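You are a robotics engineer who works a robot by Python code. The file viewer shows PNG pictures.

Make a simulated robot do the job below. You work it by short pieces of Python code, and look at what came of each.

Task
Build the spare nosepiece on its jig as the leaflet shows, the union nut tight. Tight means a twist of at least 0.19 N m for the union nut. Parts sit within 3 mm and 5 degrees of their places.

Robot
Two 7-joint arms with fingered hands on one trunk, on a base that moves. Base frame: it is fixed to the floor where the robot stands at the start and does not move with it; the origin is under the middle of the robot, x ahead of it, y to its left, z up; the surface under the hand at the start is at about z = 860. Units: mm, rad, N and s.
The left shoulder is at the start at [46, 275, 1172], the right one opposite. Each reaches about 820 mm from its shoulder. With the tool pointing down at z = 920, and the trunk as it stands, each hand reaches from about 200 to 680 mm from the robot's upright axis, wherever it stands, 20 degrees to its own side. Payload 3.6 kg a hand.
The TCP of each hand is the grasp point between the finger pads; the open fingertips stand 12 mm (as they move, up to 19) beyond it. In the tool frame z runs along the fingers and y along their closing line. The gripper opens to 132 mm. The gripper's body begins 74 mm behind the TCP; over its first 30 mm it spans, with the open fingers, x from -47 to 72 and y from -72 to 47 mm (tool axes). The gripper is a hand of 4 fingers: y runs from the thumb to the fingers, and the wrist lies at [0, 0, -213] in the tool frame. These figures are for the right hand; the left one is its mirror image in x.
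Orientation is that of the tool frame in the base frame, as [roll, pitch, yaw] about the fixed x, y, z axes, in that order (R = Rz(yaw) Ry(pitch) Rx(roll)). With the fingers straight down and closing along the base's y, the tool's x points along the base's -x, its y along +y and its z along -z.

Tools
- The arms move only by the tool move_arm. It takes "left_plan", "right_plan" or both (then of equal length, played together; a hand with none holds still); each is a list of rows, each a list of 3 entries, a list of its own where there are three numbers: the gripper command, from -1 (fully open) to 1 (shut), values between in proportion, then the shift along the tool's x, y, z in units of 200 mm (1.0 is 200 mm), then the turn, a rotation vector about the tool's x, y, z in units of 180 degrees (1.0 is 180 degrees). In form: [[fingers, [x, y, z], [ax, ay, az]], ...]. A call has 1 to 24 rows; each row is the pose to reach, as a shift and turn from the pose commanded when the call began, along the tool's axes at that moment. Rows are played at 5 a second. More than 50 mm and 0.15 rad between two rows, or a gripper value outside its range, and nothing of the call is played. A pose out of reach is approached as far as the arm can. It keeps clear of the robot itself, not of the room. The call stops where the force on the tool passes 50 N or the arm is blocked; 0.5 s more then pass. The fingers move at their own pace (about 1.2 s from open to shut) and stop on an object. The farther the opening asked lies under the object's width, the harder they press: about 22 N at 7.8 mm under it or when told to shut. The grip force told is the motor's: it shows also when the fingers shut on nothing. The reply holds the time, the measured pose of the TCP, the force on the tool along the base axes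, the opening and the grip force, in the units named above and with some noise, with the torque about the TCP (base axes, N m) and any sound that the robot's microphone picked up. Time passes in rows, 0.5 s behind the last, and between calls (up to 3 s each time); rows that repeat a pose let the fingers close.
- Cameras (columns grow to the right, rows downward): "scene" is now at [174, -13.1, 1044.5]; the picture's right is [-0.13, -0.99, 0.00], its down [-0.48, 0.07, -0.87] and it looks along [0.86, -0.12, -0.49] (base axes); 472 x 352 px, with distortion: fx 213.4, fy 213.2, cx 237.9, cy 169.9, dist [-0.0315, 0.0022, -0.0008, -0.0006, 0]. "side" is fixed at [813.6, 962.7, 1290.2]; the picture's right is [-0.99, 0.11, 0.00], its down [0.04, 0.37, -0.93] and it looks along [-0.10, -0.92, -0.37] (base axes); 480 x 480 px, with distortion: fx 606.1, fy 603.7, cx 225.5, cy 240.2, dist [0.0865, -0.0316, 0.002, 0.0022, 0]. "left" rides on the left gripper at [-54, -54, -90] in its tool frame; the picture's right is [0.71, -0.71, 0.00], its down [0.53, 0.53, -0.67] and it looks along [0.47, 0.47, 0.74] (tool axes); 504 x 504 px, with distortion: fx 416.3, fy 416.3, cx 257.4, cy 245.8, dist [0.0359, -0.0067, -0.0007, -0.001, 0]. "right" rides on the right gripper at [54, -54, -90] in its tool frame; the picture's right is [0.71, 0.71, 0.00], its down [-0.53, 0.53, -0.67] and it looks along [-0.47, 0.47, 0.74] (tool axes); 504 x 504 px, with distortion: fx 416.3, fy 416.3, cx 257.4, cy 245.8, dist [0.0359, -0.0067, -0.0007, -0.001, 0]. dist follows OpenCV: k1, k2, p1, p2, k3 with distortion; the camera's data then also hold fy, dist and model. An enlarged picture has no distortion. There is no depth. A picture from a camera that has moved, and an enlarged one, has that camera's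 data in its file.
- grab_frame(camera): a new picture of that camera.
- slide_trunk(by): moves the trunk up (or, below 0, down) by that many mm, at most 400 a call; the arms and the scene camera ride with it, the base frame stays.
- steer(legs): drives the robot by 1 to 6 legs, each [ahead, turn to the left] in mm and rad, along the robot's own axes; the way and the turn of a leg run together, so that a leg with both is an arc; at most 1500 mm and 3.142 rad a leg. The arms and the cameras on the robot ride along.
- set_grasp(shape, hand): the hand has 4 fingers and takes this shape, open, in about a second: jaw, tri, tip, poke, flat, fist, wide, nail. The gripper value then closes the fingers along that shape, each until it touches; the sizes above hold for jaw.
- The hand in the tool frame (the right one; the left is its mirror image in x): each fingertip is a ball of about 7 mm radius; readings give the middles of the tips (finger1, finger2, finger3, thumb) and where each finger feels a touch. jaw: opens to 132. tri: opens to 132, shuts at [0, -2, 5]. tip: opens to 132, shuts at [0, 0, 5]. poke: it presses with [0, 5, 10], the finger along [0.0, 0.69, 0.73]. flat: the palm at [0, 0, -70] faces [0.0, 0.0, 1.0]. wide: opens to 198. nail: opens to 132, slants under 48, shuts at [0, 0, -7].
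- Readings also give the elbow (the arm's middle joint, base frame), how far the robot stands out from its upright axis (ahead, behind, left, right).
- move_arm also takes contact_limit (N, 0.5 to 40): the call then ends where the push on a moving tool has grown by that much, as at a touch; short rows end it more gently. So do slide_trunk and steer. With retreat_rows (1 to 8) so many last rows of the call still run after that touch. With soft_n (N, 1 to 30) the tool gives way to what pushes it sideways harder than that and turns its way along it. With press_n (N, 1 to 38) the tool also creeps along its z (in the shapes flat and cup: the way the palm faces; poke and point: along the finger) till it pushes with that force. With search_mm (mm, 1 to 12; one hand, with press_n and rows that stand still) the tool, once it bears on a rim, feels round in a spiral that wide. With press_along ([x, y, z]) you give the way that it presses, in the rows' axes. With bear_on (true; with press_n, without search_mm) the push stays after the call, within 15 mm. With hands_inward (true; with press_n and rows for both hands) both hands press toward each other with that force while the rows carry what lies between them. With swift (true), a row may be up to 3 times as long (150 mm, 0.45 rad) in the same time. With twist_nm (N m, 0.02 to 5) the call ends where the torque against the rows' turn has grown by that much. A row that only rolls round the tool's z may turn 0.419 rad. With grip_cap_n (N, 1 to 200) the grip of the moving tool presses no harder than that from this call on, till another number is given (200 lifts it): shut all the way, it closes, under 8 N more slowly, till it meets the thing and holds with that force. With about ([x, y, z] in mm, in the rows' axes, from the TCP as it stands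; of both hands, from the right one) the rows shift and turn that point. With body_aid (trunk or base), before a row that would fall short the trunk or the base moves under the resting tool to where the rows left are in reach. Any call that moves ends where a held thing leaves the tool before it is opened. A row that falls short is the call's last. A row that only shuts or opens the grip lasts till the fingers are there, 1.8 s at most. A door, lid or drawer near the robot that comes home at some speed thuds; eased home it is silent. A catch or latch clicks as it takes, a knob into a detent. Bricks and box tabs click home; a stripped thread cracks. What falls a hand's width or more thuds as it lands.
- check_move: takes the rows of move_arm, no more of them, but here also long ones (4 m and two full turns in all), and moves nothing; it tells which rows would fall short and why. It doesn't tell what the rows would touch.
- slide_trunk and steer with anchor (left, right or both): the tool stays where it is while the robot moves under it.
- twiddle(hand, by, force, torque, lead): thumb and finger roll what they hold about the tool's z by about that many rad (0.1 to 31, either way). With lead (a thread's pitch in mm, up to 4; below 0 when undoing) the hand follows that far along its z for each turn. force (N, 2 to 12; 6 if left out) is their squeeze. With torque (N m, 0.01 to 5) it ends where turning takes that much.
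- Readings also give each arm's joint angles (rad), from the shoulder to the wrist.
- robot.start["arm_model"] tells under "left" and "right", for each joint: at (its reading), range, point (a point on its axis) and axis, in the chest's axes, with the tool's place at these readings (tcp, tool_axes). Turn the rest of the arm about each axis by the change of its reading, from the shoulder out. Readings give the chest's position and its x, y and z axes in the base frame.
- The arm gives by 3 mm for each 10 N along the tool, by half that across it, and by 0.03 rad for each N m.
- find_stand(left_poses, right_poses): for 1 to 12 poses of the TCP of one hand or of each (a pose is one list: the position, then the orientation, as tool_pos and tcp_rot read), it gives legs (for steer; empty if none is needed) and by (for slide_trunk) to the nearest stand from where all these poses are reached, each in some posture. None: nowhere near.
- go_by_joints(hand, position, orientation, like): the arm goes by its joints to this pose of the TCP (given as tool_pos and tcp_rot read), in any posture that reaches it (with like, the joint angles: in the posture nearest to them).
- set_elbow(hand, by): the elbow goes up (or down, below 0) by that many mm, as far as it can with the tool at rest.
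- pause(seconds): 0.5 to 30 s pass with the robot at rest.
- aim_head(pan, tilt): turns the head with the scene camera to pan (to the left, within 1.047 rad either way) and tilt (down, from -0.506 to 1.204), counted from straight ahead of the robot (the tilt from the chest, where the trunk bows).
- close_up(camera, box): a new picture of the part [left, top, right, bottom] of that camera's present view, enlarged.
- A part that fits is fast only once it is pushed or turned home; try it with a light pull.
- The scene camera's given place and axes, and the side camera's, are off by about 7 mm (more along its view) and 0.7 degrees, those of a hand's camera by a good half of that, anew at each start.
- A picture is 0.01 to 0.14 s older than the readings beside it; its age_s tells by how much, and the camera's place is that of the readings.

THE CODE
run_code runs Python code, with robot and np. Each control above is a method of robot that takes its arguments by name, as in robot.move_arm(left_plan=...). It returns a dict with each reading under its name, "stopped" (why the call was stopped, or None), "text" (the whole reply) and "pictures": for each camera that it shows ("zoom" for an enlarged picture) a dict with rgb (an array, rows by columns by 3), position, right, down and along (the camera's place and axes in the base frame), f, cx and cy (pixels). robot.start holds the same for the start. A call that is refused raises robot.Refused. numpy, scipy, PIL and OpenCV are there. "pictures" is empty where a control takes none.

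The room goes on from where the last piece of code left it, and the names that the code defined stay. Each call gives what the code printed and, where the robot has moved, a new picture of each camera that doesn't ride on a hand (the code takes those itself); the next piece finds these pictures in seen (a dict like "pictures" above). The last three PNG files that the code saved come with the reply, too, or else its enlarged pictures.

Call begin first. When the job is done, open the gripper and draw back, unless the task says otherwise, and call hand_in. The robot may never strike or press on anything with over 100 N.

Request:
begin()

```text
The code runs in /workdir/runs/start0.
time: 0.0
left_tool_pos: [474.8, 94.2, 1156.4]
left_tcp_rot: [-3.141, 0.001, -3.141]
left_contact_force: [0.2, -0.2, -1.0]
left_torque: [0.0, 0.02, 0.02]
left_grip_width: 131.8
left_grasp_force: 0.0
left_shape: jaw
left_fingertips: [[-73.2, 0.2, 5.4], [-0.3, 72.3, 5.1], [72.9, -0.4, 4.3], [-0.2, -72.9, 4.9]]
left_joint angles: [1.822, 0.658, -1.082, 1.351, -1.321, 1.894, -0.419]
left_elbow: [337.1, 329.0, 1274.3]
right_tool_pos: [368.5, -313.2, 1174.4]
right_tcp_rot: [3.141, -0.003, -3.141]
right_contact_force: [-0.4, -0.4, -0.2]
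right_torque: [0.0, -0.03, -0.02]
right_grip_width: 131.9
right_grasp_force: 0.0
right_shape: jaw
right_fingertips: [[72.3, -0.4, 5.1], [-0.3, 72.9, 5.4], [-71.5, -0.4, 5.2], [0.5, -72.7, 5.4]]
right_joint angles: [1.539, 1.36, -0.782, 1.925, -1.112, 2.011, 2.632]
right_elbow: [218.5, -523.1, 1254.4]
trunk travel left (down, up): [-425.0, 251.0]
robot x, y, heading: [0.3, -0.5, -0.0]
stands out: [555.0, 250.0, 400.0, 593.0]
chest position: [6.8, -0.1, 1147.8]
chest axes: [[0.9996, 0.0, -0.0295], [0.0, 1.0, 0.0], [0.0295, 0.0, 0.9996]]
head pan, tilt: [-0.134, 0.51]
at 0 s; pictures: scene, side
```

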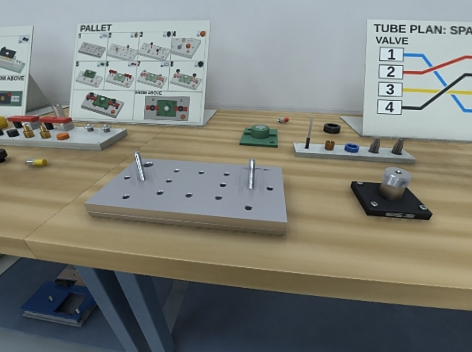

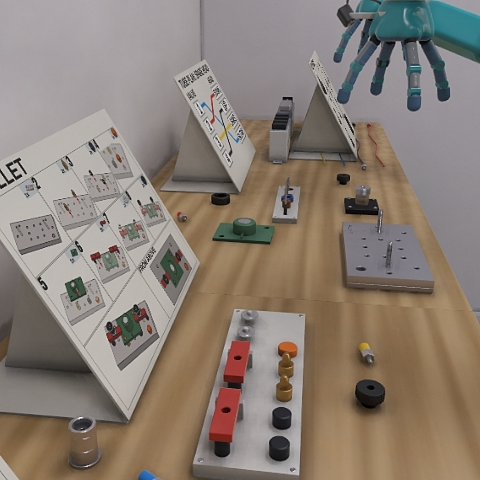

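```python
from PIL import Image
import numpy as np, cv2
print(robot.start.keys())
print(robot.start['arm_model'])
def save(p,name,scale=1):
    im=Image.fromarray(p['rgb'] if isinstance(p,dict) else p)
    if scale!=1: im=im.resize((int(im.width*scale),int(im.height*scale)),Image.LANCZOS)
    im.save(name)
r=robot.aim_head(pan=-0.8,tilt=0.45)
p=robot.grab_frame(camera='scene')
print(p['text']); print({k:v for k,v in p['pictures']['scene'].items() if k!='rgb'})
save(p['pictures']['scene'],'a.png',2)
r=robot.aim_head(pan=0.7,tilt=0.45)
p=robot.grab_frame(camera='scene')
save(p['pictures']['scene'],'b.png',2)
```

```text
dict_keys(['stopped', 'text', 'time', 'left_tool_pos', 'left_tcp_rot', 'left_contact_force', 'left_torque', 'left_grip_width', 'left_grasp_force', 'left_shape', 'left_fingertips', 'left_joint angles', 'left_elbow', 'right_tool_pos', 'right_tcp_rot', 'right_contact_force', 'right_torque', 'right_grip_width', 'right_grasp_force', 'right_shape', 'right_fingertips', 'right_joint angles', 'right_elbow', 'trunk travel left (down, up)', 'robot x, y, heading', 'stands out', 'chest position', 'chest axes', 'head pan, tilt', 'pictures', 'arm_model'])
{'left': {'at': [1.82177, 0.65747, -1.08123, 1.35088, -1.32069, 1.89403, -0.41853], 'range': [[-1.15192, 2.96706], [-0.40143, 2.56563], [-2.56563, 2.56563], [0.03491, 2.51327], [-2.86234, 2.86234], [-2.00713, 2.00713], [-3.00197, 3.00197]], 'point': [[18.9, 214.6, 1.5], [38.3, 275.2, 25.5], [123.3, 300.1, 56.0], [326.7, 330.5, 135.0], [386.0, 264.2, 173.0], [459.5, 94.5, 237.4], [461.2, 94.5, 182.5]], 'axis': [[0.0003, -0.9553, -0.2955], [-0.2492, -0.2862, 0.9252], [-0.9071, -0.2655, -0.3265], [0.3794, -0.1802, -0.9075], [-0.3756, 0.8664, -0.3291], [0.9131, 0.4067, 0.0283], [-0.0309, -0.0003, 0.9995]], 'slides': [False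, False, False, False, False, False, False], 'tcp': [466.1, 94.6, 24.6], 'tool_axes': [[-0.9995, -0.0003, -0.0309], [-0.0003, 1.0, 0.0003], [0.0309, 0.0003, -0.9995]]}, 'right': {'at': [1.53903, 1.36014, -0.78191, 1.92423, -1.11108, 2.01114, 2.63265], 'range': [[-1.15192, 2.96706], [-0.40143, 2.56563], [-2.56563, 2.56563], [0.03491, 2.51327], [-2.86234, 2.86234], [-2.00713, 2.00713], [-3.00197, 3.00197]], 'point': [[18.9, -214.5, 1.5], [39.0, -276.8, 20.1], [84.7, -355.3, 42.9], [209.9, -522.7, 112.3], [269.1, -467.5, 165.1], [352.9, -312.8, 251.1], [354.5, -312.8, 196.1]], 'axis': [[-0.0003, -0.9553, 0.2955], [-0.0308, -0.2954, -0.9549], [0.4883, -0.838, 0.2435], [-0.5972, -0.1174, 0.7935], [0.428, 0.79, 0.439], [-0.8729, 0.4872, -0.0257], [0.0295, 0.0, -0.9996]], 'slides': [False, False, False, False, False, False, False], 'tcp': [359.2, -312.8, 38.3], 'tool_axes': [[-0.9996, 0.0, -0.0295], [0.0, 1.0, 0.0], [0.0295, 0.0, -0.9996]]}}
taken
{'position': array([ 146.3,  -71. , 1050.2]), 'right': array([-7.155e-01, -6.987e-01,  6.000e-04]), 'down': array([-0.306 ,  0.3125, -0.8993]), 'along': array([ 0.6281, -0.6436, -0.4374]), 'f': 213.4, 'cx': 237.9, 'cy': 169.9, 'fy': 213.2, 'dist': array([-0.0315,  0.0022, -0.0008, -0.0006,  0.    ]), 'model': 'radial', 'age_s': 0.114}
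at 3 s; pictures: scene, side, a.png, b.png
```

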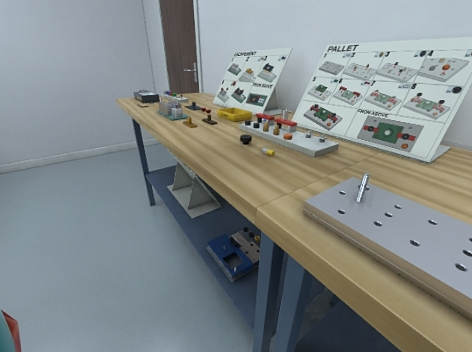

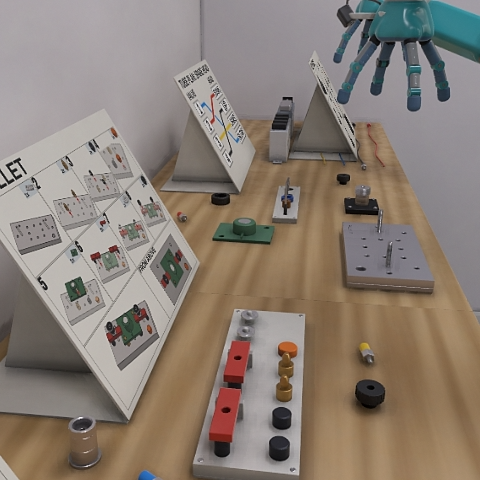

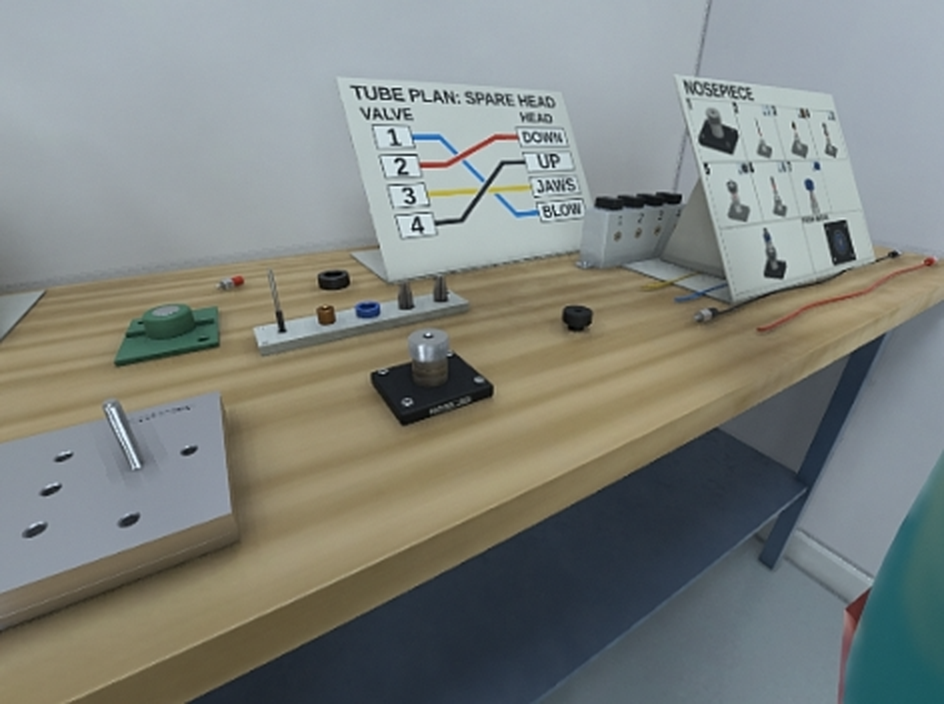

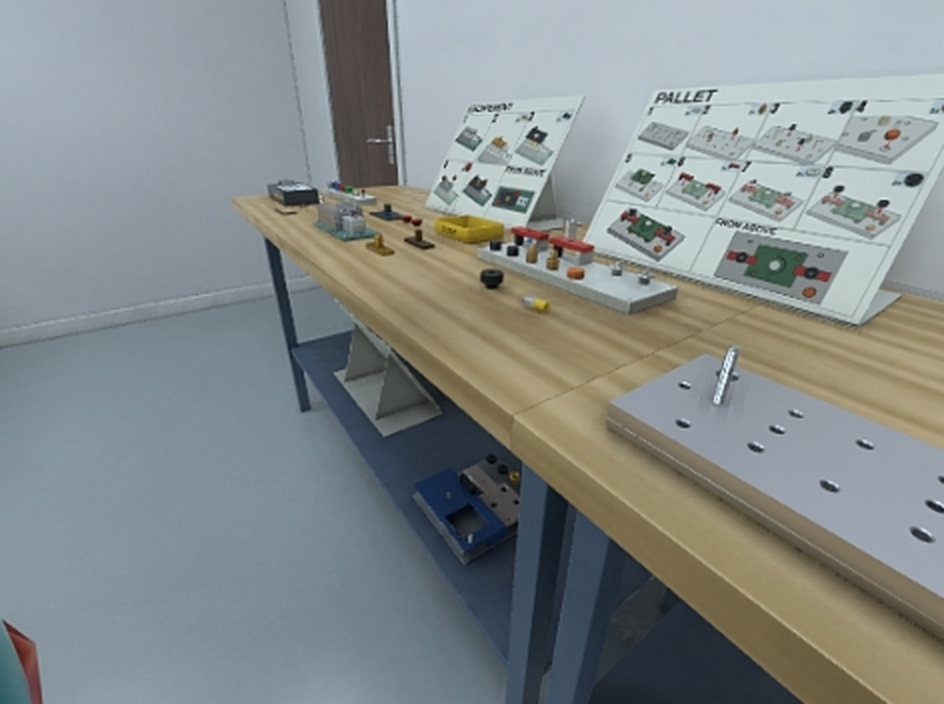

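```python
r=robot.aim_head(pan=-1.04,tilt=0.25)
p=robot.grab_frame(camera='scene')
save(p['pictures']['scene'],'a.png',2)
z=robot.close_up(camera='scene',box=[250,70,370,190])
print({k:v for k,v in z['pictures']['zoom'].items() if k!='rgb'}, z['pictures']['zoom']['rgb'].shape)
save(z['pictures']['zoom'],'b.png',1)
```

```text
{'position': array([ 128.1,  -87.4, 1070.5]), 'right': array([-8.630e-01, -5.052e-01,  8.000e-04]), 'down': array([-0.1259,  0.2136, -0.9688]), 'along': array([ 0.4892, -0.8362, -0.2479]), 'f': 612.0, 'cx': 25.3, 'cy': 291.9, 'age_s': 0.119} (351, 472, 3)
at 6 s; pictures: scene, side, a.png, b.png
```

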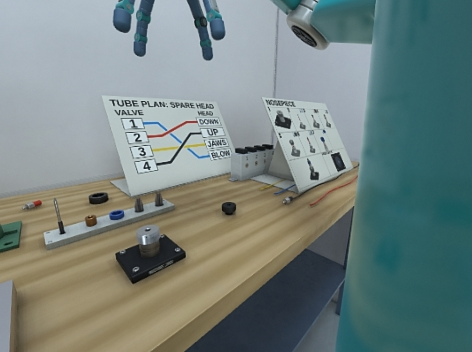

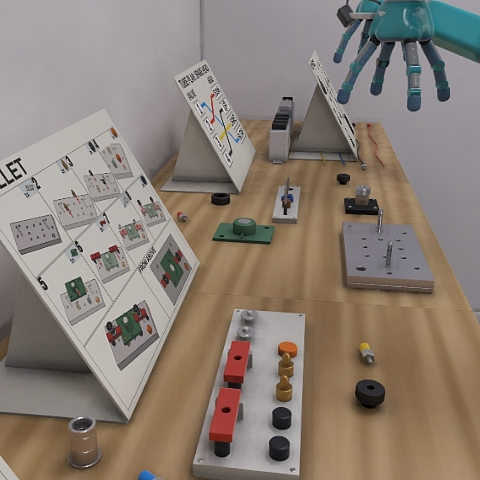

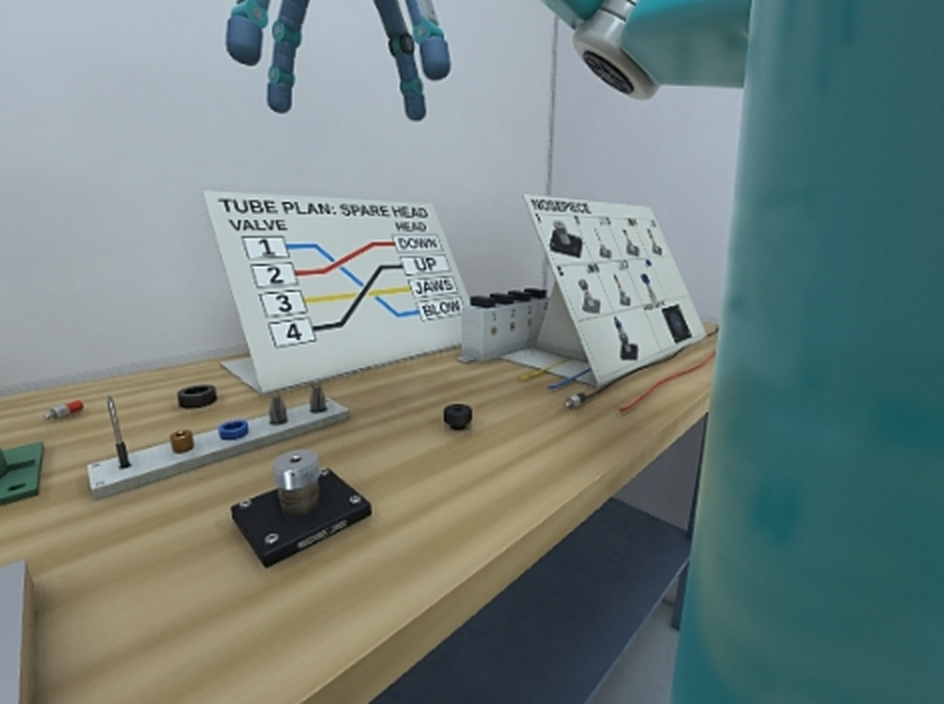

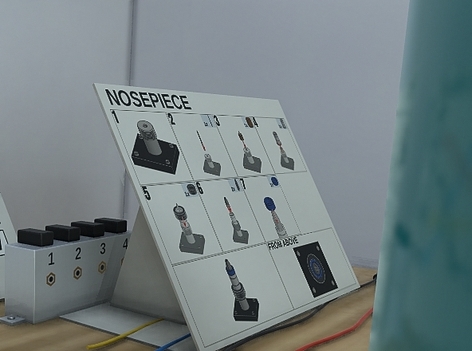

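```python
from scipy.spatial.transform import Rotation as Rot
def ray(p,u,v):
    if 'dist' in p:
        K=np.array([[p['f'],0,p['cx']],[0,p.get('fy',p['f']),p['cy']],[0,0,1.]])
        x,y=cv2.undistortPoints(np.array([[[u,v]]],float),K,np.array(p['dist'],float))[0,0]
    else:
        x,y=(u-p['cx'])/p['f'],(v-p['cy'])/p.get('fy',p['f'])
    d=x*np.array(p['right'])+y*np.array(p['down'])+np.array(p['along'])
    return np.array(p['position'],float),d/np.linalg.norm(d)
def onz(p,u,v,z=860):
    o,d=ray(p,u,v); return o+d*(z-o[2])/d[2]
def proj(p,X):
    X=np.array(X,float)-p['position']
    c=np.array([X@p['right'],X@p['down'],X@p['along']])
    x,y=c[0]/c[2],c[1]/c[2]
    if 'dist' in p:
        k1,k2,p1,p2,k3=p['dist']; r2=x*x+y*y
        f=1+k1*r2+k2*r2*r2+k3*r2**3
        x,y=x*f+2*p1*x*y+p2*(r2+2*x*x), y*f+p1*(r2+2*y*y)+2*p2*x*y
    return np.array([p['f']*x+p['cx'],p.get('fy',p['f'])*y+p['cy']])
def tri(obs):
    A=np.zeros((3,3));b=np.zeros(3)
    rs=[ray(*o) for o in obs]
    for o,d in rs:
        M=np.eye(3)-np.outer(d,d);A+=M;b+=M@o
    X=np.linalg.solve(A,b)
    return X,[float(np.linalg.norm(np.cross(X-o,d)).round(2)) for o,d in rs]
np.set_printoptions(precision=2,suppress=True,linewidth=150)
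s=p['pictures']['scene']
for n,(u,v) in dict(leafBL=(298,193),leafBR=(353,167),jig_front=(134,282),jig_r=(186,257),trayL=(47,250),trayR=(175,208),nut=(98,202),knob=(229,213),tubeBL=(131,196),tubeBR=(235,175),edge1=(160,352),edge2=(356,200)).items():
    print(n,onz(s,u,v))
s2=seen['side']
for n,(u,v) in dict(jig=(362,212),tray=(285,222),nut=(220,203),knob=(343,183),leafBL=(356,152)).items():
    print(n,onz(s2,u,v))
```

```text
leafBL [ 266.17 -657.22  860.  ]
leafBR [  146.66 -1088.18   860.  ]
jig_front [ 361.16 -217.02  860.  ]
jig_r [ 339.14 -290.57  860.  ]
trayL [ 544.5  -184.66  860.  ]
trayR [ 488.17 -410.86  860.  ]
nut [ 681.72 -335.69  860.  ]
knob [ 364.95 -453.22  860.  ]
tubeBL [ 648.12 -404.68  860.  ]
tubeBR [ 514.73 -727.41  860.  ]
edge1 [ 262.43 -175.21  860.  ]
edge2 [ 121.57 -680.94  860.  ]
jig [ 392.13 -232.28  860.  ]
tray [ 567.65 -188.54  860.  ]
nut [ 688.26 -326.47  860.  ]
knob [ 370.18 -449.91  860.  ]
leafBL [ 240.87 -760.34  860.  ]
at 6 s; pictures: none, as the robot has not moved
```

```python
pr=robot.grab_frame(camera='right')['pictures']['right']; save(pr,'a.png',1.5)
pl=robot.grab_frame(camera='left')['pictures']['left']; save(pl,'b.png',1.5)
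print({k:v for k,v in pr.items() if k!='rgb'})
r=robot.aim_head(pan=-0.55,tilt=0.45)
z=robot.close_up(camera='scene',box=[130,80,330,230])
save(z['pictures']['zoom'],'c.png',2)
```

```text
{'position': array([ 315.7, -365.7, 1264.4]), 'right': array([-0.71,  0.71,  0.  ]), 'down': array([0.53, 0.53, 0.67]), 'along': array([ 0.47,  0.47, -0.74]), 'f': 416.3, 'cx': 257.4, 'cy': 245.8, 'fy': 416.3, 'dist': array([ 0.04, -0.01, -0.  , -0.  ,  0.  ]), 'model': 'radial', 'age_s': 0.11}
at 7 s; pictures: scene, side, a.png, b.png, c.png
```

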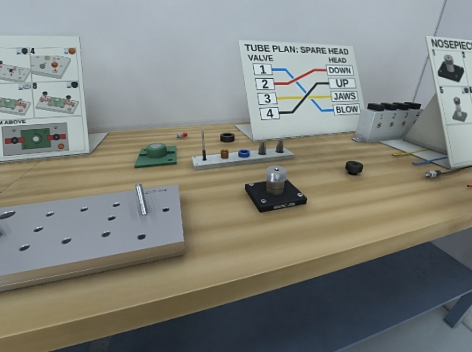

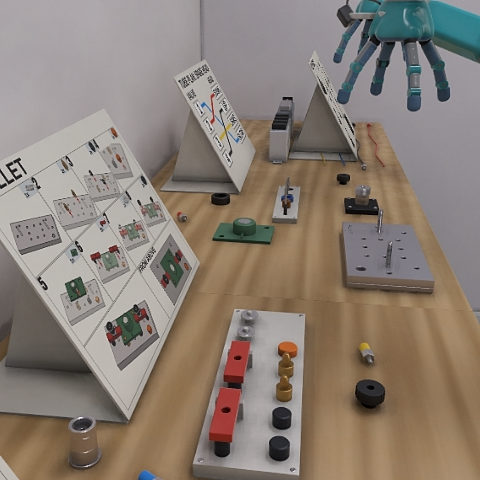

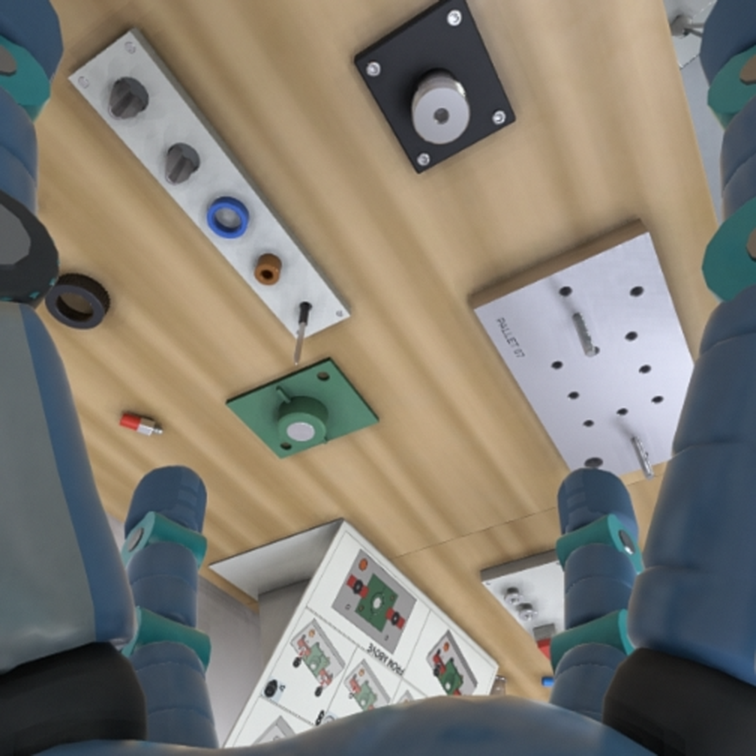

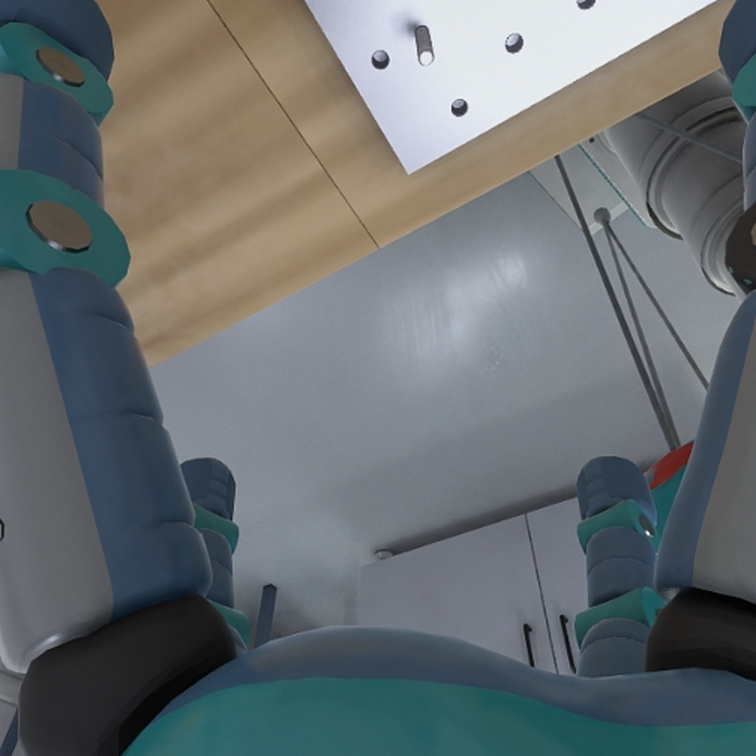

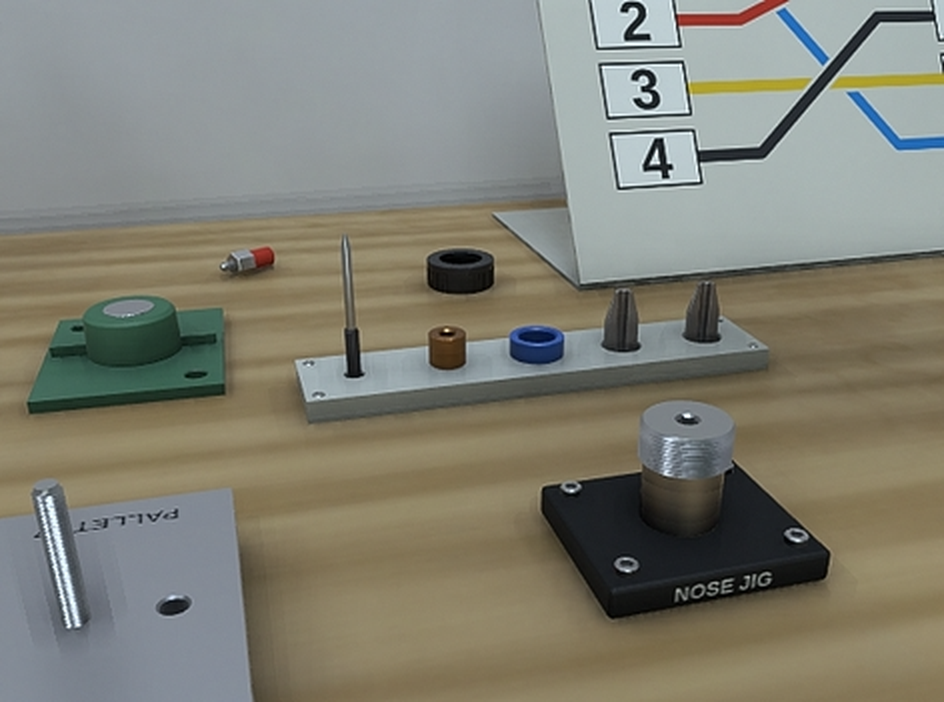

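```python
import time
ST={}
def upd(r):
    global ST
    ST=r; return r
def state():
    return upd(robot.pause(seconds=0.5))
def pose(h,r=None):
    r=r or ST
    return np.array(r[h+'_tool_pos'],float),Rot.from_euler('xyz',r[h+'_tcp_rot']).as_matrix()
def Rz(a): return Rot.from_euler('z',a).as_matrix()
R0=np.diag([-1.,1,-1])
def Rdown(yawdeg): return Rz(np.radians(yawdeg))@R0
def rpy(R): return [float(x) for x in Rot.from_matrix(R).as_euler('xyz')]
def row(g,P0,Rc,P,R):
    d=Rc.T@(np.array(P,float)-P0)/200
    w=Rot.from_matrix(Rc.T@R).as_rotvec()/np.pi
    return [float(g),[float(x) for x in d],[float(x) for x in w]]
G={'left':-1,'right':-1}
def plan(h,P,R=None,g=None,step=40,astep=0.13,minrows=1):
    P0,Rc=pose(h)
    if R is None: R=Rc
    if g is None: g=G[h]
    P=np.array(P,float)
    w=Rot.from_matrix(Rc.T@R).as_rotvec()
    n=max(minrows,int(np.ceil(np.linalg.norm(P-P0)/step)),int(np.ceil(np.linalg.norm(w)/astep)))
    return [row(g,P0,Rc,P0+(P-P0)*i/n,Rc@Rot.from_rotvec(w*i/n).as_matrix()) for i in range(1,n+1)]
def brief(r,h):
    P,R=pose(h,r)
    print('t',r['time'],h,'P',P,'rpy',np.degrees(rpy(R)),'F',r[h+'_contact_force'],'T',r[h+'_torque'],'w',r[h+'_grip_width'],'gf',r[h+'_grasp_force'],'stopped',r['stopped'])
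def move(h,P,R=None,g=None,step=40,astep=0.13,quiet=False,minrows=1,**kw):
    if g is not None: G[h]=g
    if R is None: R=pose(h)[1]
    while True:
        rows=plan(h,P,R,g,step,astep,minrows)
        last=len(rows)<=24
        r=upd(robot.move_arm(**{h+'_plan':rows[:24]},**kw))
        if last or r['stopped']: break
    if not quiet or r['stopped']: brief(r,h)
    return r
def check(h,P,R=None):
    rows=plan(h,P,R,None,100,0.4)
    r=robot.check_move(**{h+'_plan':rows}); print(r['text']); return r
def camaxes(h):
    s=1 if h=='right' else -1
    al=np.array([-54*s,54,85.]);al/=np.linalg.norm(al)
    rt=np.array([1,s,0.])/2**.5
    return np.array([54*s,-54,-90.]),rt,np.cross(al,rt),al
def look_pose(h,C,T,roll=0):
    # camera at C looks at T; roll=0: picture's down is world-up side
    c,rt,dn,al=camaxes(h)
    a=np.array(T,float)-C;a/=np.linalg.norm(a)
    d=np.array([0,0,1.])-a*a[2];d/=np.linalg.norm(d)
    d=Rot.from_rotvec(a*np.radians(roll)).apply(d)
    R=np.c_[np.cross(d,a),d,a]@np.c_[rt,dn,al].T
    return np.array(C,float)-R@c,R
def grab(cam): return robot.grab_frame(camera=cam)['pictures'][cam]
def zoom(cam,box): return robot.close_up(camera=cam,box=[int(round(b)) for b in box])['pictures']['zoom']
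r=state(); print(r['text'])
print(camaxes('right'))
P,R=look_pose('right',np.array([10,-740,1150]),[240,-880,1000])
print(P,np.degrees(rpy(R)),R)
check('right',P,R)
```

```text
time: 7.4
left_tool_pos: [474.9, 94.4, 1156.0]
left_tcp_rot: [-3.141, 0.001, -3.141]
left_contact_force: [0.5, 0.5, 0.3]
left_mean force: [-0.3, -0.11, 0.18]
left_torque: [0.02, -0.03, -0.01]
left_grip_width: 131.8
left_grasp_force: 0.0
left_shape: jaw
left_fingertips: [[-73.2, 0.2, 5.4], [-0.3, 72.3, 5.1], [72.9, -0.4, 4.3], [-0.2, -72.9, 4.9]]
left_joint angles: [1.82, 0.658, -1.082, 1.351, -1.321, 1.894, -0.419]
left_elbow: [337.3, 328.4, 1274.9]
right_tool_pos: [368.3, -312.4, 1172.6]
right_tcp_rot: [3.141, -0.003, -3.141]
right_contact_force: [-0.8, -0.1, -0.1]
right_mean force: [-0.3, 0.07, -0.3]
right_torque: [-0.01, -0.01, 0.0]
right_grip_width: 131.9
right_grasp_force: 0.1
right_shape: jaw
right_fingertips: [[72.3, -0.4, 5.1], [-0.3, 72.9, 5.4], [-71.5, -0.4, 5.2], [0.5, -72.7, 5.4]]
right_joint angles: [1.538, 1.36, -0.782, 1.925, -1.112, 2.009, 2.632]
right_elbow: [218.5, -523.1, 1254.4]
trunk travel left (down, up): [-425.0, 251.0]
robot x, y, heading: [0.3, -0.5, -0.0]
stands out: [556.0, 250.0, 400.0, 593.0]
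chest position: [6.8, -0.1, 1147.8]
chest axes: [[0.9996, 0.0, -0.0295], [0.0, 1.0, 0.0], [0.0295, 0.0, 0.9996]]
head pan, tilt: [-0.552, 0.45]
(array([ 54., -54., -90.]), array([0.71, 0.71, 0.  ]), array([-0.53,  0.53, -0.67]), array([-0.47,  0.47,  0.74]))
[  96.65 -792.75 1089.66] [166.36  13.27 102.08] [[-0.2   0.94  0.28]
 [ 0.95  0.26 -0.17]
 [-0.23  0.23 -0.95]]
right hand would fall short: row 5, 6 (row 5: joint 2 at its end (1 is at the shoulder); short by 59.0 mm and 0.157 rad; another posture of the arm reaches the last pose; with body_aid the robot looks for a place from which the rows are in reach)
right fingertips at the last pose, as now bent (base frame): [[82.0, -725.0, 1070.0], [165.0, -775.0, 1103.0], [112.0, -862.0, 1103.0], [28.0, -813.0, 1070.0]]
at 7 s; pictures: scene, side
```

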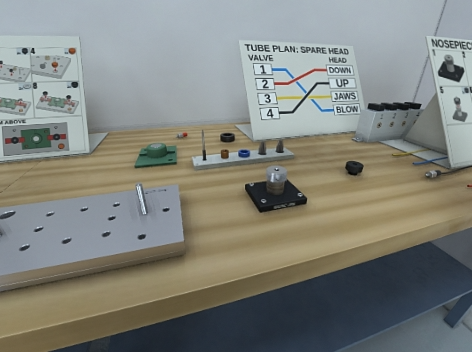

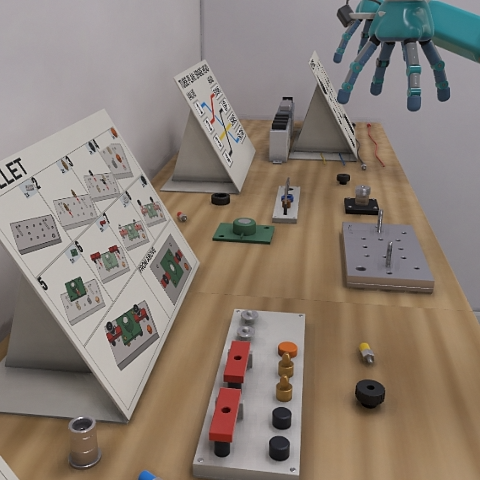

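```python
AM=robot.start['arm_model']
def fk(h,q,r=None,full=False):
    r=r or ST
    m=AM[h]; R=np.eye(3); t=np.zeros(3); pts=[]
    for i in range(7):
        pt=np.array(m['point'][i]); ax=np.array(m['axis'][i]); ax=ax/np.linalg.norm(ax)
        pts.append(R@pt+t)
        Ri=Rot.from_rotvec(ax*(q[i]-m['at'][i])).as_matrix()
        t=R@(pt-Ri@pt)+t; R=R@Ri
    C=np.array(r['chest axes']).T; c=np.array(r['chest position'])
    P=C@(R@np.array(m['tcp'])+t)+c; Rt=C@R@np.array(m['tool_axes']).T
    if full: return P,Rt,np.array([C@x+c for x in pts])
    return P,Rt
from scipy.optimize import least_squares
def ik(h,P,R,q0=None,w=0.5):
    q0=np.array(ST[h+'_joint angles'] if q0 is None else q0,float)
    lo,hi=np.array(AM[h]['range']).T
    def f(q):
        p,Rr=fk(h,q)
        return np.r_[p-P,300*Rot.from_matrix(Rr@R.T).as_rotvec(),w*(q-q0)]
    s=least_squares(f,np.clip(q0,lo+.06,hi-.06),bounds=(lo+.05,hi-.05))
    return s.x,np.linalg.norm(s.fun[:6])
for h in ('left','right'): print(fk(h,ST[h+'_joint angles']))
print(tri([(s,263,97),(s2,314,52)]))
print(tri([(s,298,193),(s2,356,153)]))
print(tri([(s,148.5,229),(s2,362.5,187)]))
for C in ([10,-740,1150],[60,-680,1150],[40,-660,1130]):
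  for roll in (0,-30,30):
    P,R=look_pose('right',np.array(C),[240,-850,1000],roll)
    q,e=ik('right',P,R);print(C,roll,P,q,e,fk('right',q,full=True)[2][3])
```

```text
(array([ 473.68,   95.06, 1157.75]), array([[-1., -0., -0.],
       [-0.,  1.,  0.],
       [ 0.,  0., -1.]]))
(array([ 367.24, -312.6 , 1175.04]), array([[-1., -0.,  0.],
       [-0.,  1.,  0.],
       [-0.,  0., -1.]]))
(array([ 400.52, -707.94, 1136.99]), [12.73, 12.73])
(array([ 269.23, -664.16,  869.5 ]), [11.54, 11.54])
(array([ 385.11, -264.19,  906.73]), [0.68, 0.68])
[10, -740, 1150] 0 [ 100.21 -783.14 1087.29] [ 0.49  2.52 -1.57  1.39 -0.22  1.    1.45] 4.497709696349499 [ -36.08 -494.12 1369.97]
[10, -740, 1150] -30 [  99.69 -784.75 1087.68] [ 1.24  2.52 -1.57  1.6  -1.39  1.11  1.86] 40.26894709561035 [-106.2  -517.64 1295.88]
[10, -740, 1150] 30 [ 101.14 -781.73 1087.68] [ 1.88  2.47 -1.75  1.04 -1.09  1.7   2.14] 0.002406074043723031 [ -98.17 -550.98 1209.03]
[60, -680, 1150] 0 [ 132.11 -748.1  1086.01] [ 1.44  2.52 -1.57  1.59 -1.27  1.36  2.48] 15.662609159732254 [-113.75 -526.08 1268.8 ]
[60, -680, 1150] -30 [ 131.13 -749.47 1086.39] [ 1.52  2.52 -1.57  1.86 -1.72  1.45  2.44] 15.012348838189018 [-115.1  -529.46 1257.93]
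[60, -680, 1150] 30 [ 133.42 -747.04 1086.39] [ 0.08  2.52 -1.57  1.45  0.49  1.13  1.68] 5.315817996138722 [  20.27 -489.21 1384.22]
[40, -660, 1130] 0 [ 116.35 -732.53 1076.68] [ 1.25  2.52 -1.57  1.61 -1.15  1.16  2.45] 51.74406559989691 [-106.71 -518.05 1294.59]
[40, -660, 1130] -30 [ 115.33 -733.87 1077.09] [ 1.43  2.52 -1.57  1.93 -1.76  1.35  2.58] 47.141119131628955 [-113.47 -525.59 1270.4 ]
[40, -660, 1130] 30 [ 117.64 -731.45 1077.09] [-0.51  2.52 -1.57  1.57  1.13  1.38  1.19] 16.0761655516462 [ 102.7  -494.55 1364.61]
at 7 s; pictures: none, as the robot has not moved
```

```python
lo,hi=np.array(AM['right']['range']).T
for C in ([20,-720,1170],):
  for roll in range(-180,180,30):
    P,R=look_pose('right',np.array(C),[280,-830,990],roll)
    q,e=ik('right',P,R,w=2);print(C,roll,P,R[:,2],q,round(e,1),fk('right',q,full=True)[2][3], np.minimum(q-lo,hi-q).min().round(2))
```

```text
[20, -720, 1170] -180 [ 113.28 -759.46 1109.39] [ 0.91 -0.38  0.16] [ 2.92  2.52 -0.32  0.3  -2.32  1.85 -2.51] 135.4 [ -38.17 -564.5  1102.  ] 0.05
[20, -720, 1170] -150 [ 112.4  -760.91 1109.01] [ 0.73 -0.67  0.09] [ 0.65  2.52 -2.15  2.09 -1.15 -1.34 -0.19] 0.1 [ -70.86 -496.95 1351.99] 0.05
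[20, -720, 1170] -120 [ 111.32 -761.78 1107.98] [ 0.52 -0.85 -0.12] [ 0.99  2.52 -1.6   2.23 -2.81  1.03  2.1 ] 129.7 [ -90.19 -508.46 1325.09] 0.05
[20, -720, 1170] -90 [ 110.32 -761.84 1106.57] [ 0.32 -0.86 -0.4 ] [ 0.76  2.52 -1.59  2.23 -2.81  0.95  2.63] 78.6 [ -68.84 -501.04 1348.48] 0.05
[20, -720, 1170] -60 [ 109.67 -761.08 1105.16] [ 0.19 -0.71 -0.68] [ 1.4   2.52 -1.57  1.95 -1.98  1.23  1.96] 72.9 [-112.74 -524.41 1274.18] 0.05
[20, -720, 1170] -30 [ 109.54 -759.7  1104.13] [ 0.16 -0.43 -0.89] [ 1.72  2.52 -1.57  1.67 -1.67  1.54  1.89] 41.7 [-114.53 -537.85 1230.76] 0.05
[20, -720, 1170] 0 [ 109.97 -758.06 1103.75] [ 0.25 -0.1  -0.96] [ 1.57  2.52 -1.57  1.42 -1.24  1.53  1.99] 12.8 [-115.49 -531.62 1250.94] 0.05
[20, -720, 1170] 30 [ 110.84 -756.62 1104.13] [ 0.42  0.18 -0.89] [ 1.81  2.49 -1.68  1.15 -1.07  1.73  2.21] 0.0 [-104.52 -546.27 1217.84] 0.08
[20, -720, 1170] 60 [ 111.92 -755.75 1105.16] [ 0.64  0.36 -0.68] [ 2.08  2.48 -1.79  0.89 -0.94  1.88  2.49] 0.0 [ -88.1  -557.79 1183.73] 0.09
[20, -720, 1170] 90 [ 112.92 -755.69 1106.57] [ 0.84  0.37 -0.4 ] [ 1.92  2.52 -2.05  0.84 -0.34  1.73  2.69] 0.1 [-106.54 -548.24 1190.09] 0.05
[20, -720, 1170] 120 [ 113.58 -756.45 1107.98] [ 0.97  0.22 -0.12] [ 0.9   2.19 -2.52  1.12  1.16  1.86  2.4 ] 0.5 [ -34.34 -558.61 1277.99] 0.05
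[20, -720, 1170] 150 [ 113.71 -757.83 1109.01] [ 0.99 -0.06  0.09] [ 2.84  2.52 -0.89  0.29 -1.81  1.96 -2.81] 83.5 [ -36.8  -568.45 1116.31] 0.05
at 7 s; pictures: none, as the robot has not moved
```

```python
P,R=look_pose('right',np.array([60,-720,1220]),[280,-840,990],15)
print(P,ik('right',P,R,w=2))
Pm=np.array([230,-560,1200.]); 
P0,Rc=pose('right')
Rm=Rc@Rot.from_rotvec(Rot.from_matrix(Rc.T@R).as_rotvec()*.55).as_matrix()
print(ik('right',Pm,Rm,w=2))
r=move('right',Pm,Rm)
check('right',P,R)
r=move('right',P,R)
print(r['right_joint angles'])
pr=grab('right'); save(pr,'a.png',1.5)
```

```text
[ 134.81 -759.82 1137.84] (array([ 1.54,  2.33, -1.48,  1.14, -1.16,  1.79,  2.24]), np.float64(0.025423565183529517))
(array([ 1.57,  2.24, -1.08,  1.78, -1.03,  1.95,  2.44]), np.float64(0.018802882003859777))
t 10.1 right P [ 229.5 -560.3 1202.3] rpy [173.15  -0.52 133.61] F [-0.3, 0.0, -0.5] T [-0.02, -0.01, 0.04] w 131.9 gf 0.1 stopped None
every row is in reach
right fingertips at the last pose, as now bent (base frame): [[128.0, -688.0, 1138.0], [206.0, -753.0, 1146.0], [144.0, -831.0, 1126.0], [64.0, -766.0, 1118.0]]
t 11.8 right P [ 134.9 -760.6 1136.8] rpy [168.68  -4.76  96.37] F [-0.3, 0.4, -0.4] T [-0.03, -0.01, -0.05] w 131.9 gf 0.1 stopped None
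[1.316, 2.34, -1.431, 1.127, -1.005, 1.714, 2.187]
at 12 s; pictures: scene, side, a.png
```

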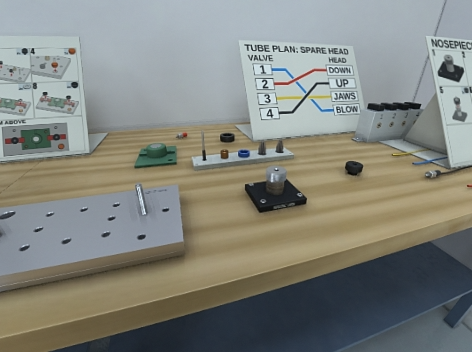

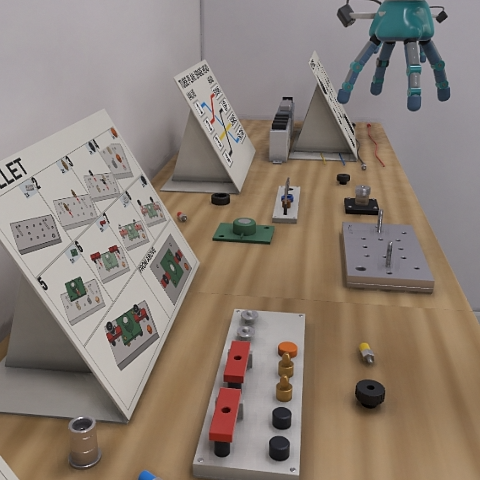

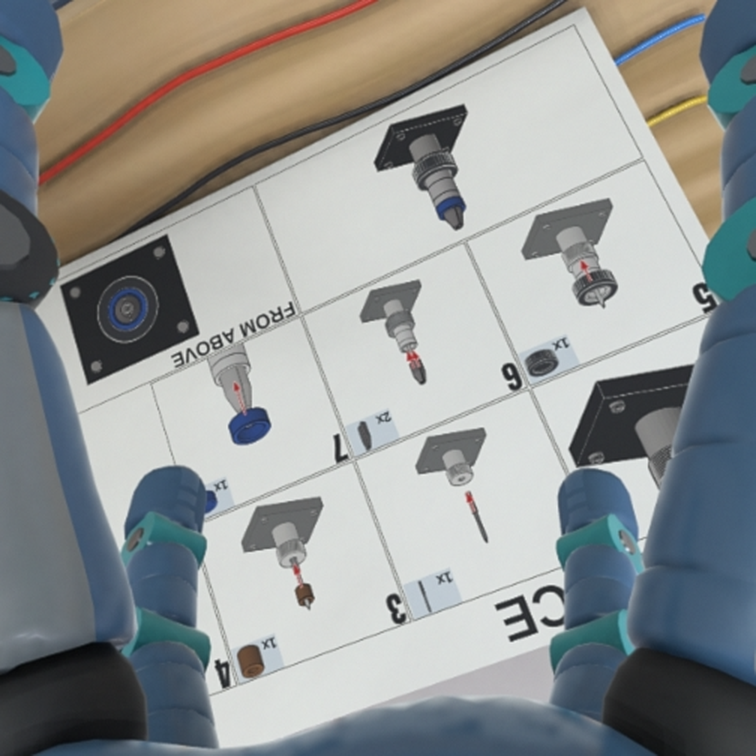

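```python
def zc(cam,u,v,hw): return zoom(cam,[u-hw,v-hw,u+hw,v+hw])
def up(z,ang,scale=1.0):
    im=Image.fromarray(z['rgb']).rotate(ang,Image.BICUBIC,expand=False,fillcolor=(255,255,255))
    return np.array(im.resize((int(im.width*scale),int(im.height*scale)),Image.LANCZOS))
def tile(ims,name,cols=2):
    h=max(i.shape[0] for i in ims);w=max(i.shape[1] for i in ims)
    rows=(len(ims)+cols-1)//cols
    o=np.zeros((rows*h,cols*w,3),np.uint8)
    for k,i in enumerate(ims): o[k//cols*h:k//cols*h+i.shape[0],k%cols*w:k%cols*w+i.shape[1]]=i
    Image.fromarray(o).save(name)
Z=[zc('right',305,340,75),zc('right',190,380,75),zc('right',385,185,70),zc('right',265,232,70),zc('right',155,270,62),zc('right',283,112,55)]
tile([up(z,163,1.4) for z in Z[:2]],'a.png')
tile([up(z,163,1.4) for z in Z[2:4]],'b.png')
tile([up(z,163,1.4) for z in Z[4:]],'c.png')
```

```text
at 12 s; pictures: a.png, b.png, c.png
```

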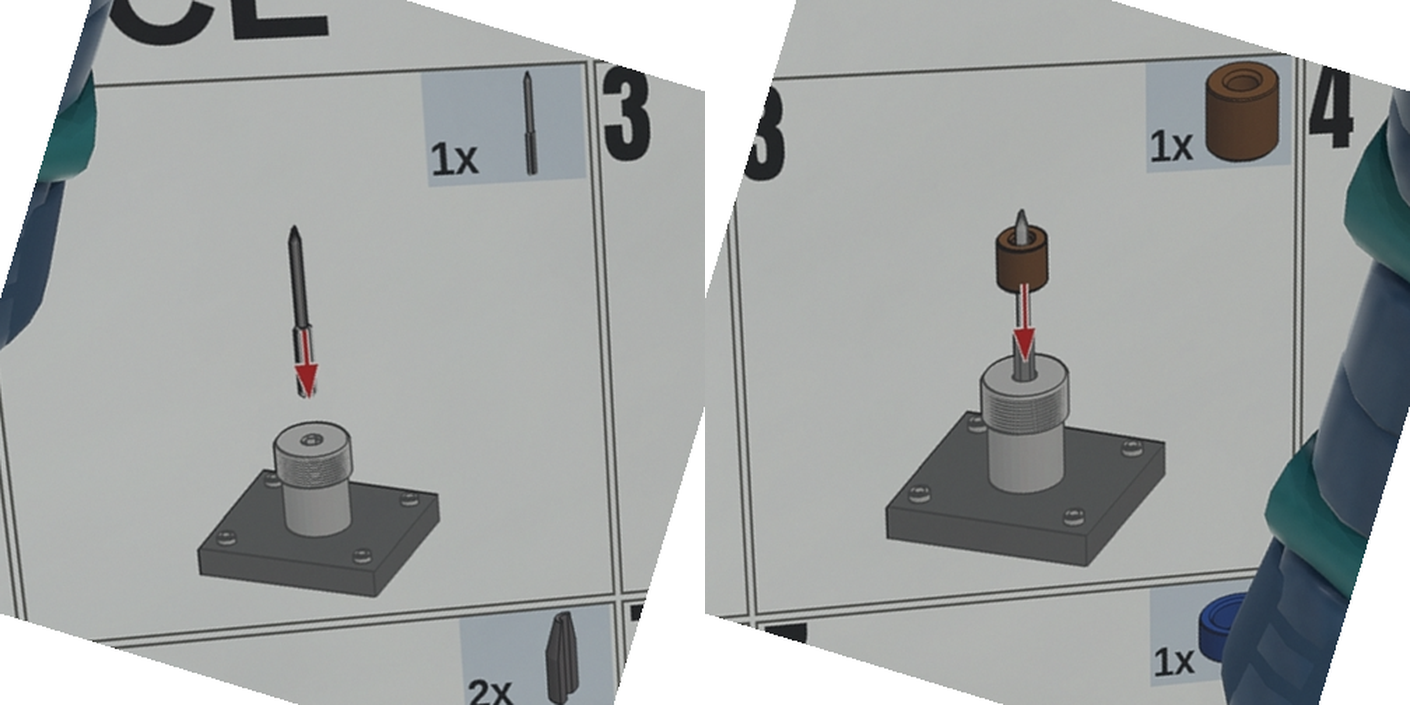

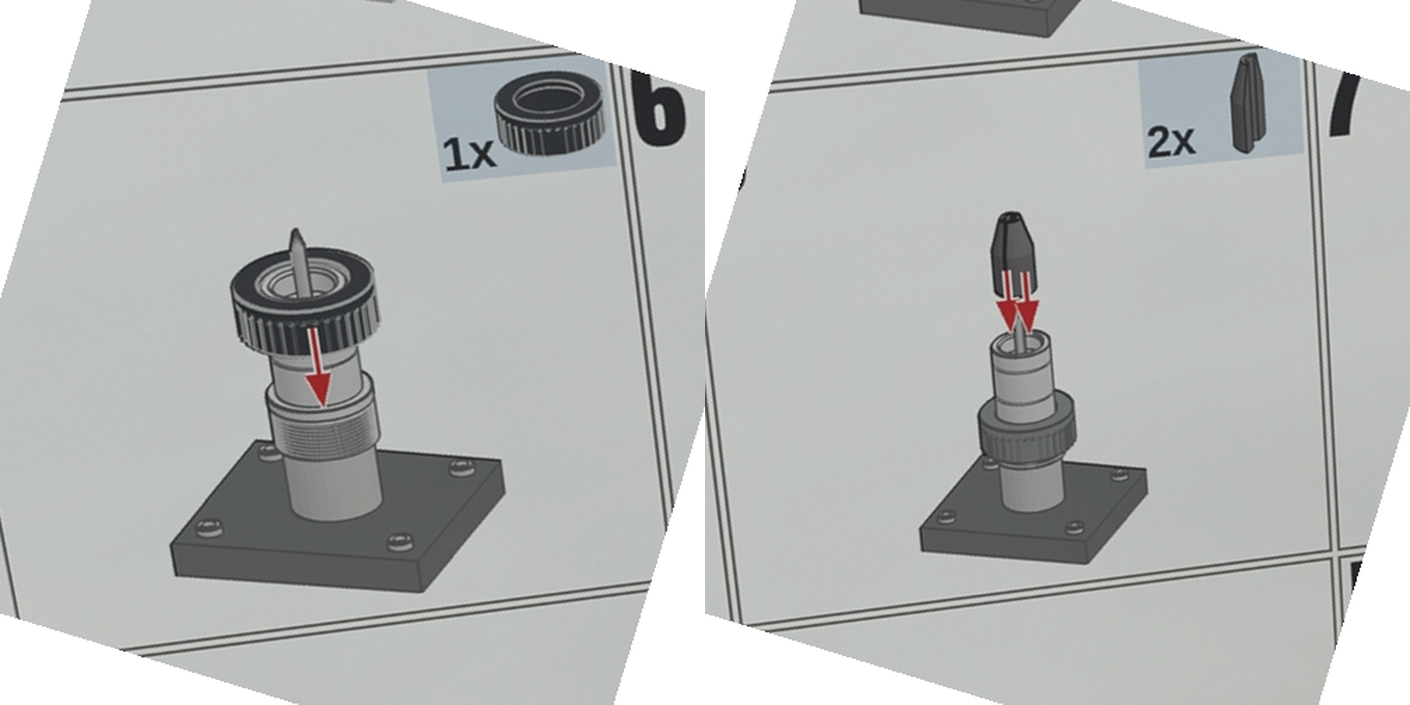

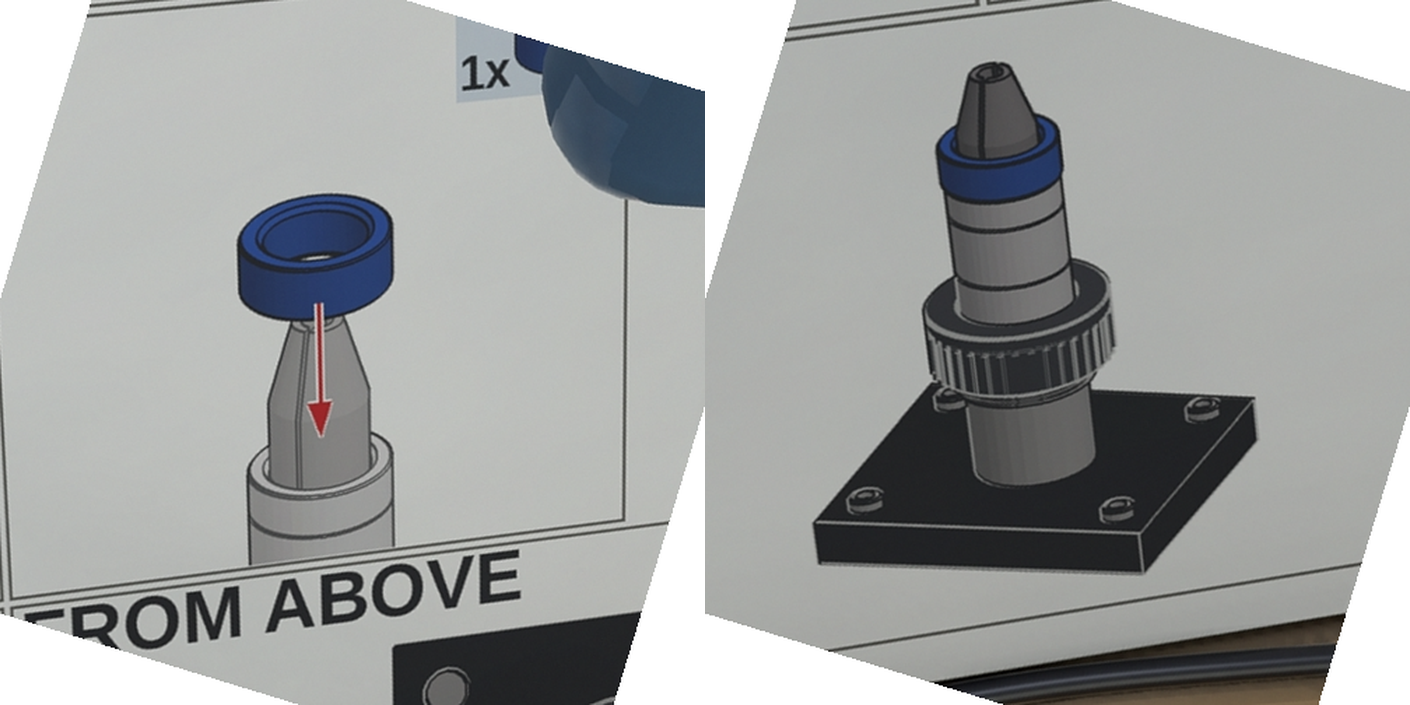

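```python
pl0=pr
P,R=look_pose('right',np.array([70,-760,1220]),[290,-960,1010],15)
check('right',P,R)
r=move('right',P,R)
pr=grab('right'); save(pr,'a.png',1.5)
```

```text
every row is in reach
right fingertips at the last pose, as now bent (base frame): [[151.0, -751.0, 1145.0], [210.0, -831.0, 1166.0], [133.0, -894.0, 1145.0], [73.0, -813.0, 1124.0]]
t 12.8 right P [ 140.6 -823.2 1150. ] rpy [163.18  -0.4   82.68] F [0.3, 0.1, 0.0] T [-0.01, 0.04, 0.0] w 131.9 gf 0.0 stopped None
at 13 s; pictures: scene, side, a.png
```

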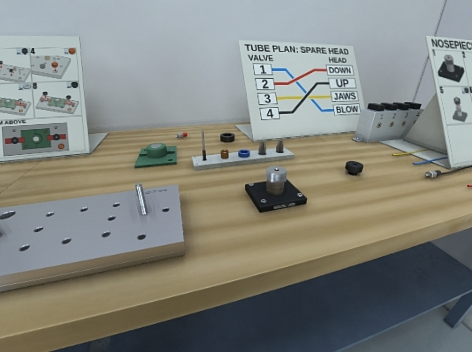

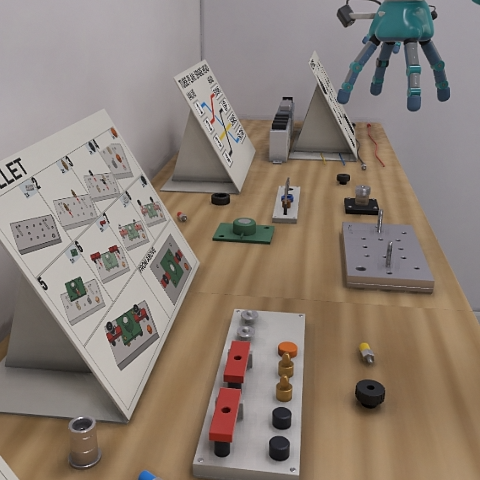

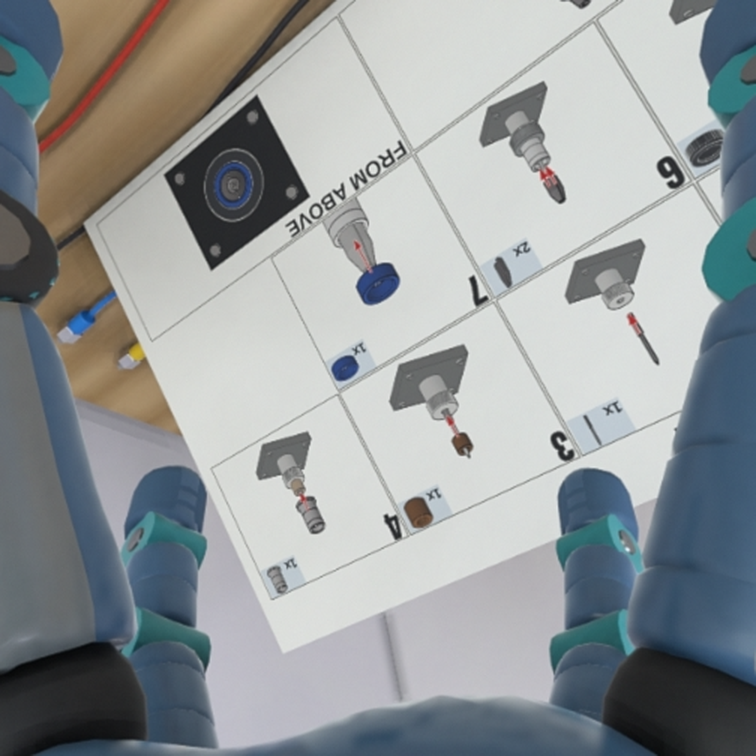

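```python
Z=[zc('right',198,338,62),zc('right',157,123,60),zc('right',155,123,25),zc('right',190,375,25),zc('right',362,115,30),zc('right',240,225,42)]
tile([up(z,152,1.4) for z in Z[:2]],'a.png')
tile([up(z,152,1.4) for z in Z[2:4]],'b.png')
tile([up(z,152,1.4) for z in Z[4:]],'c.png')
leafZ=Z
```

```text
at 13 s; pictures: a.png, b.png, c.png
```

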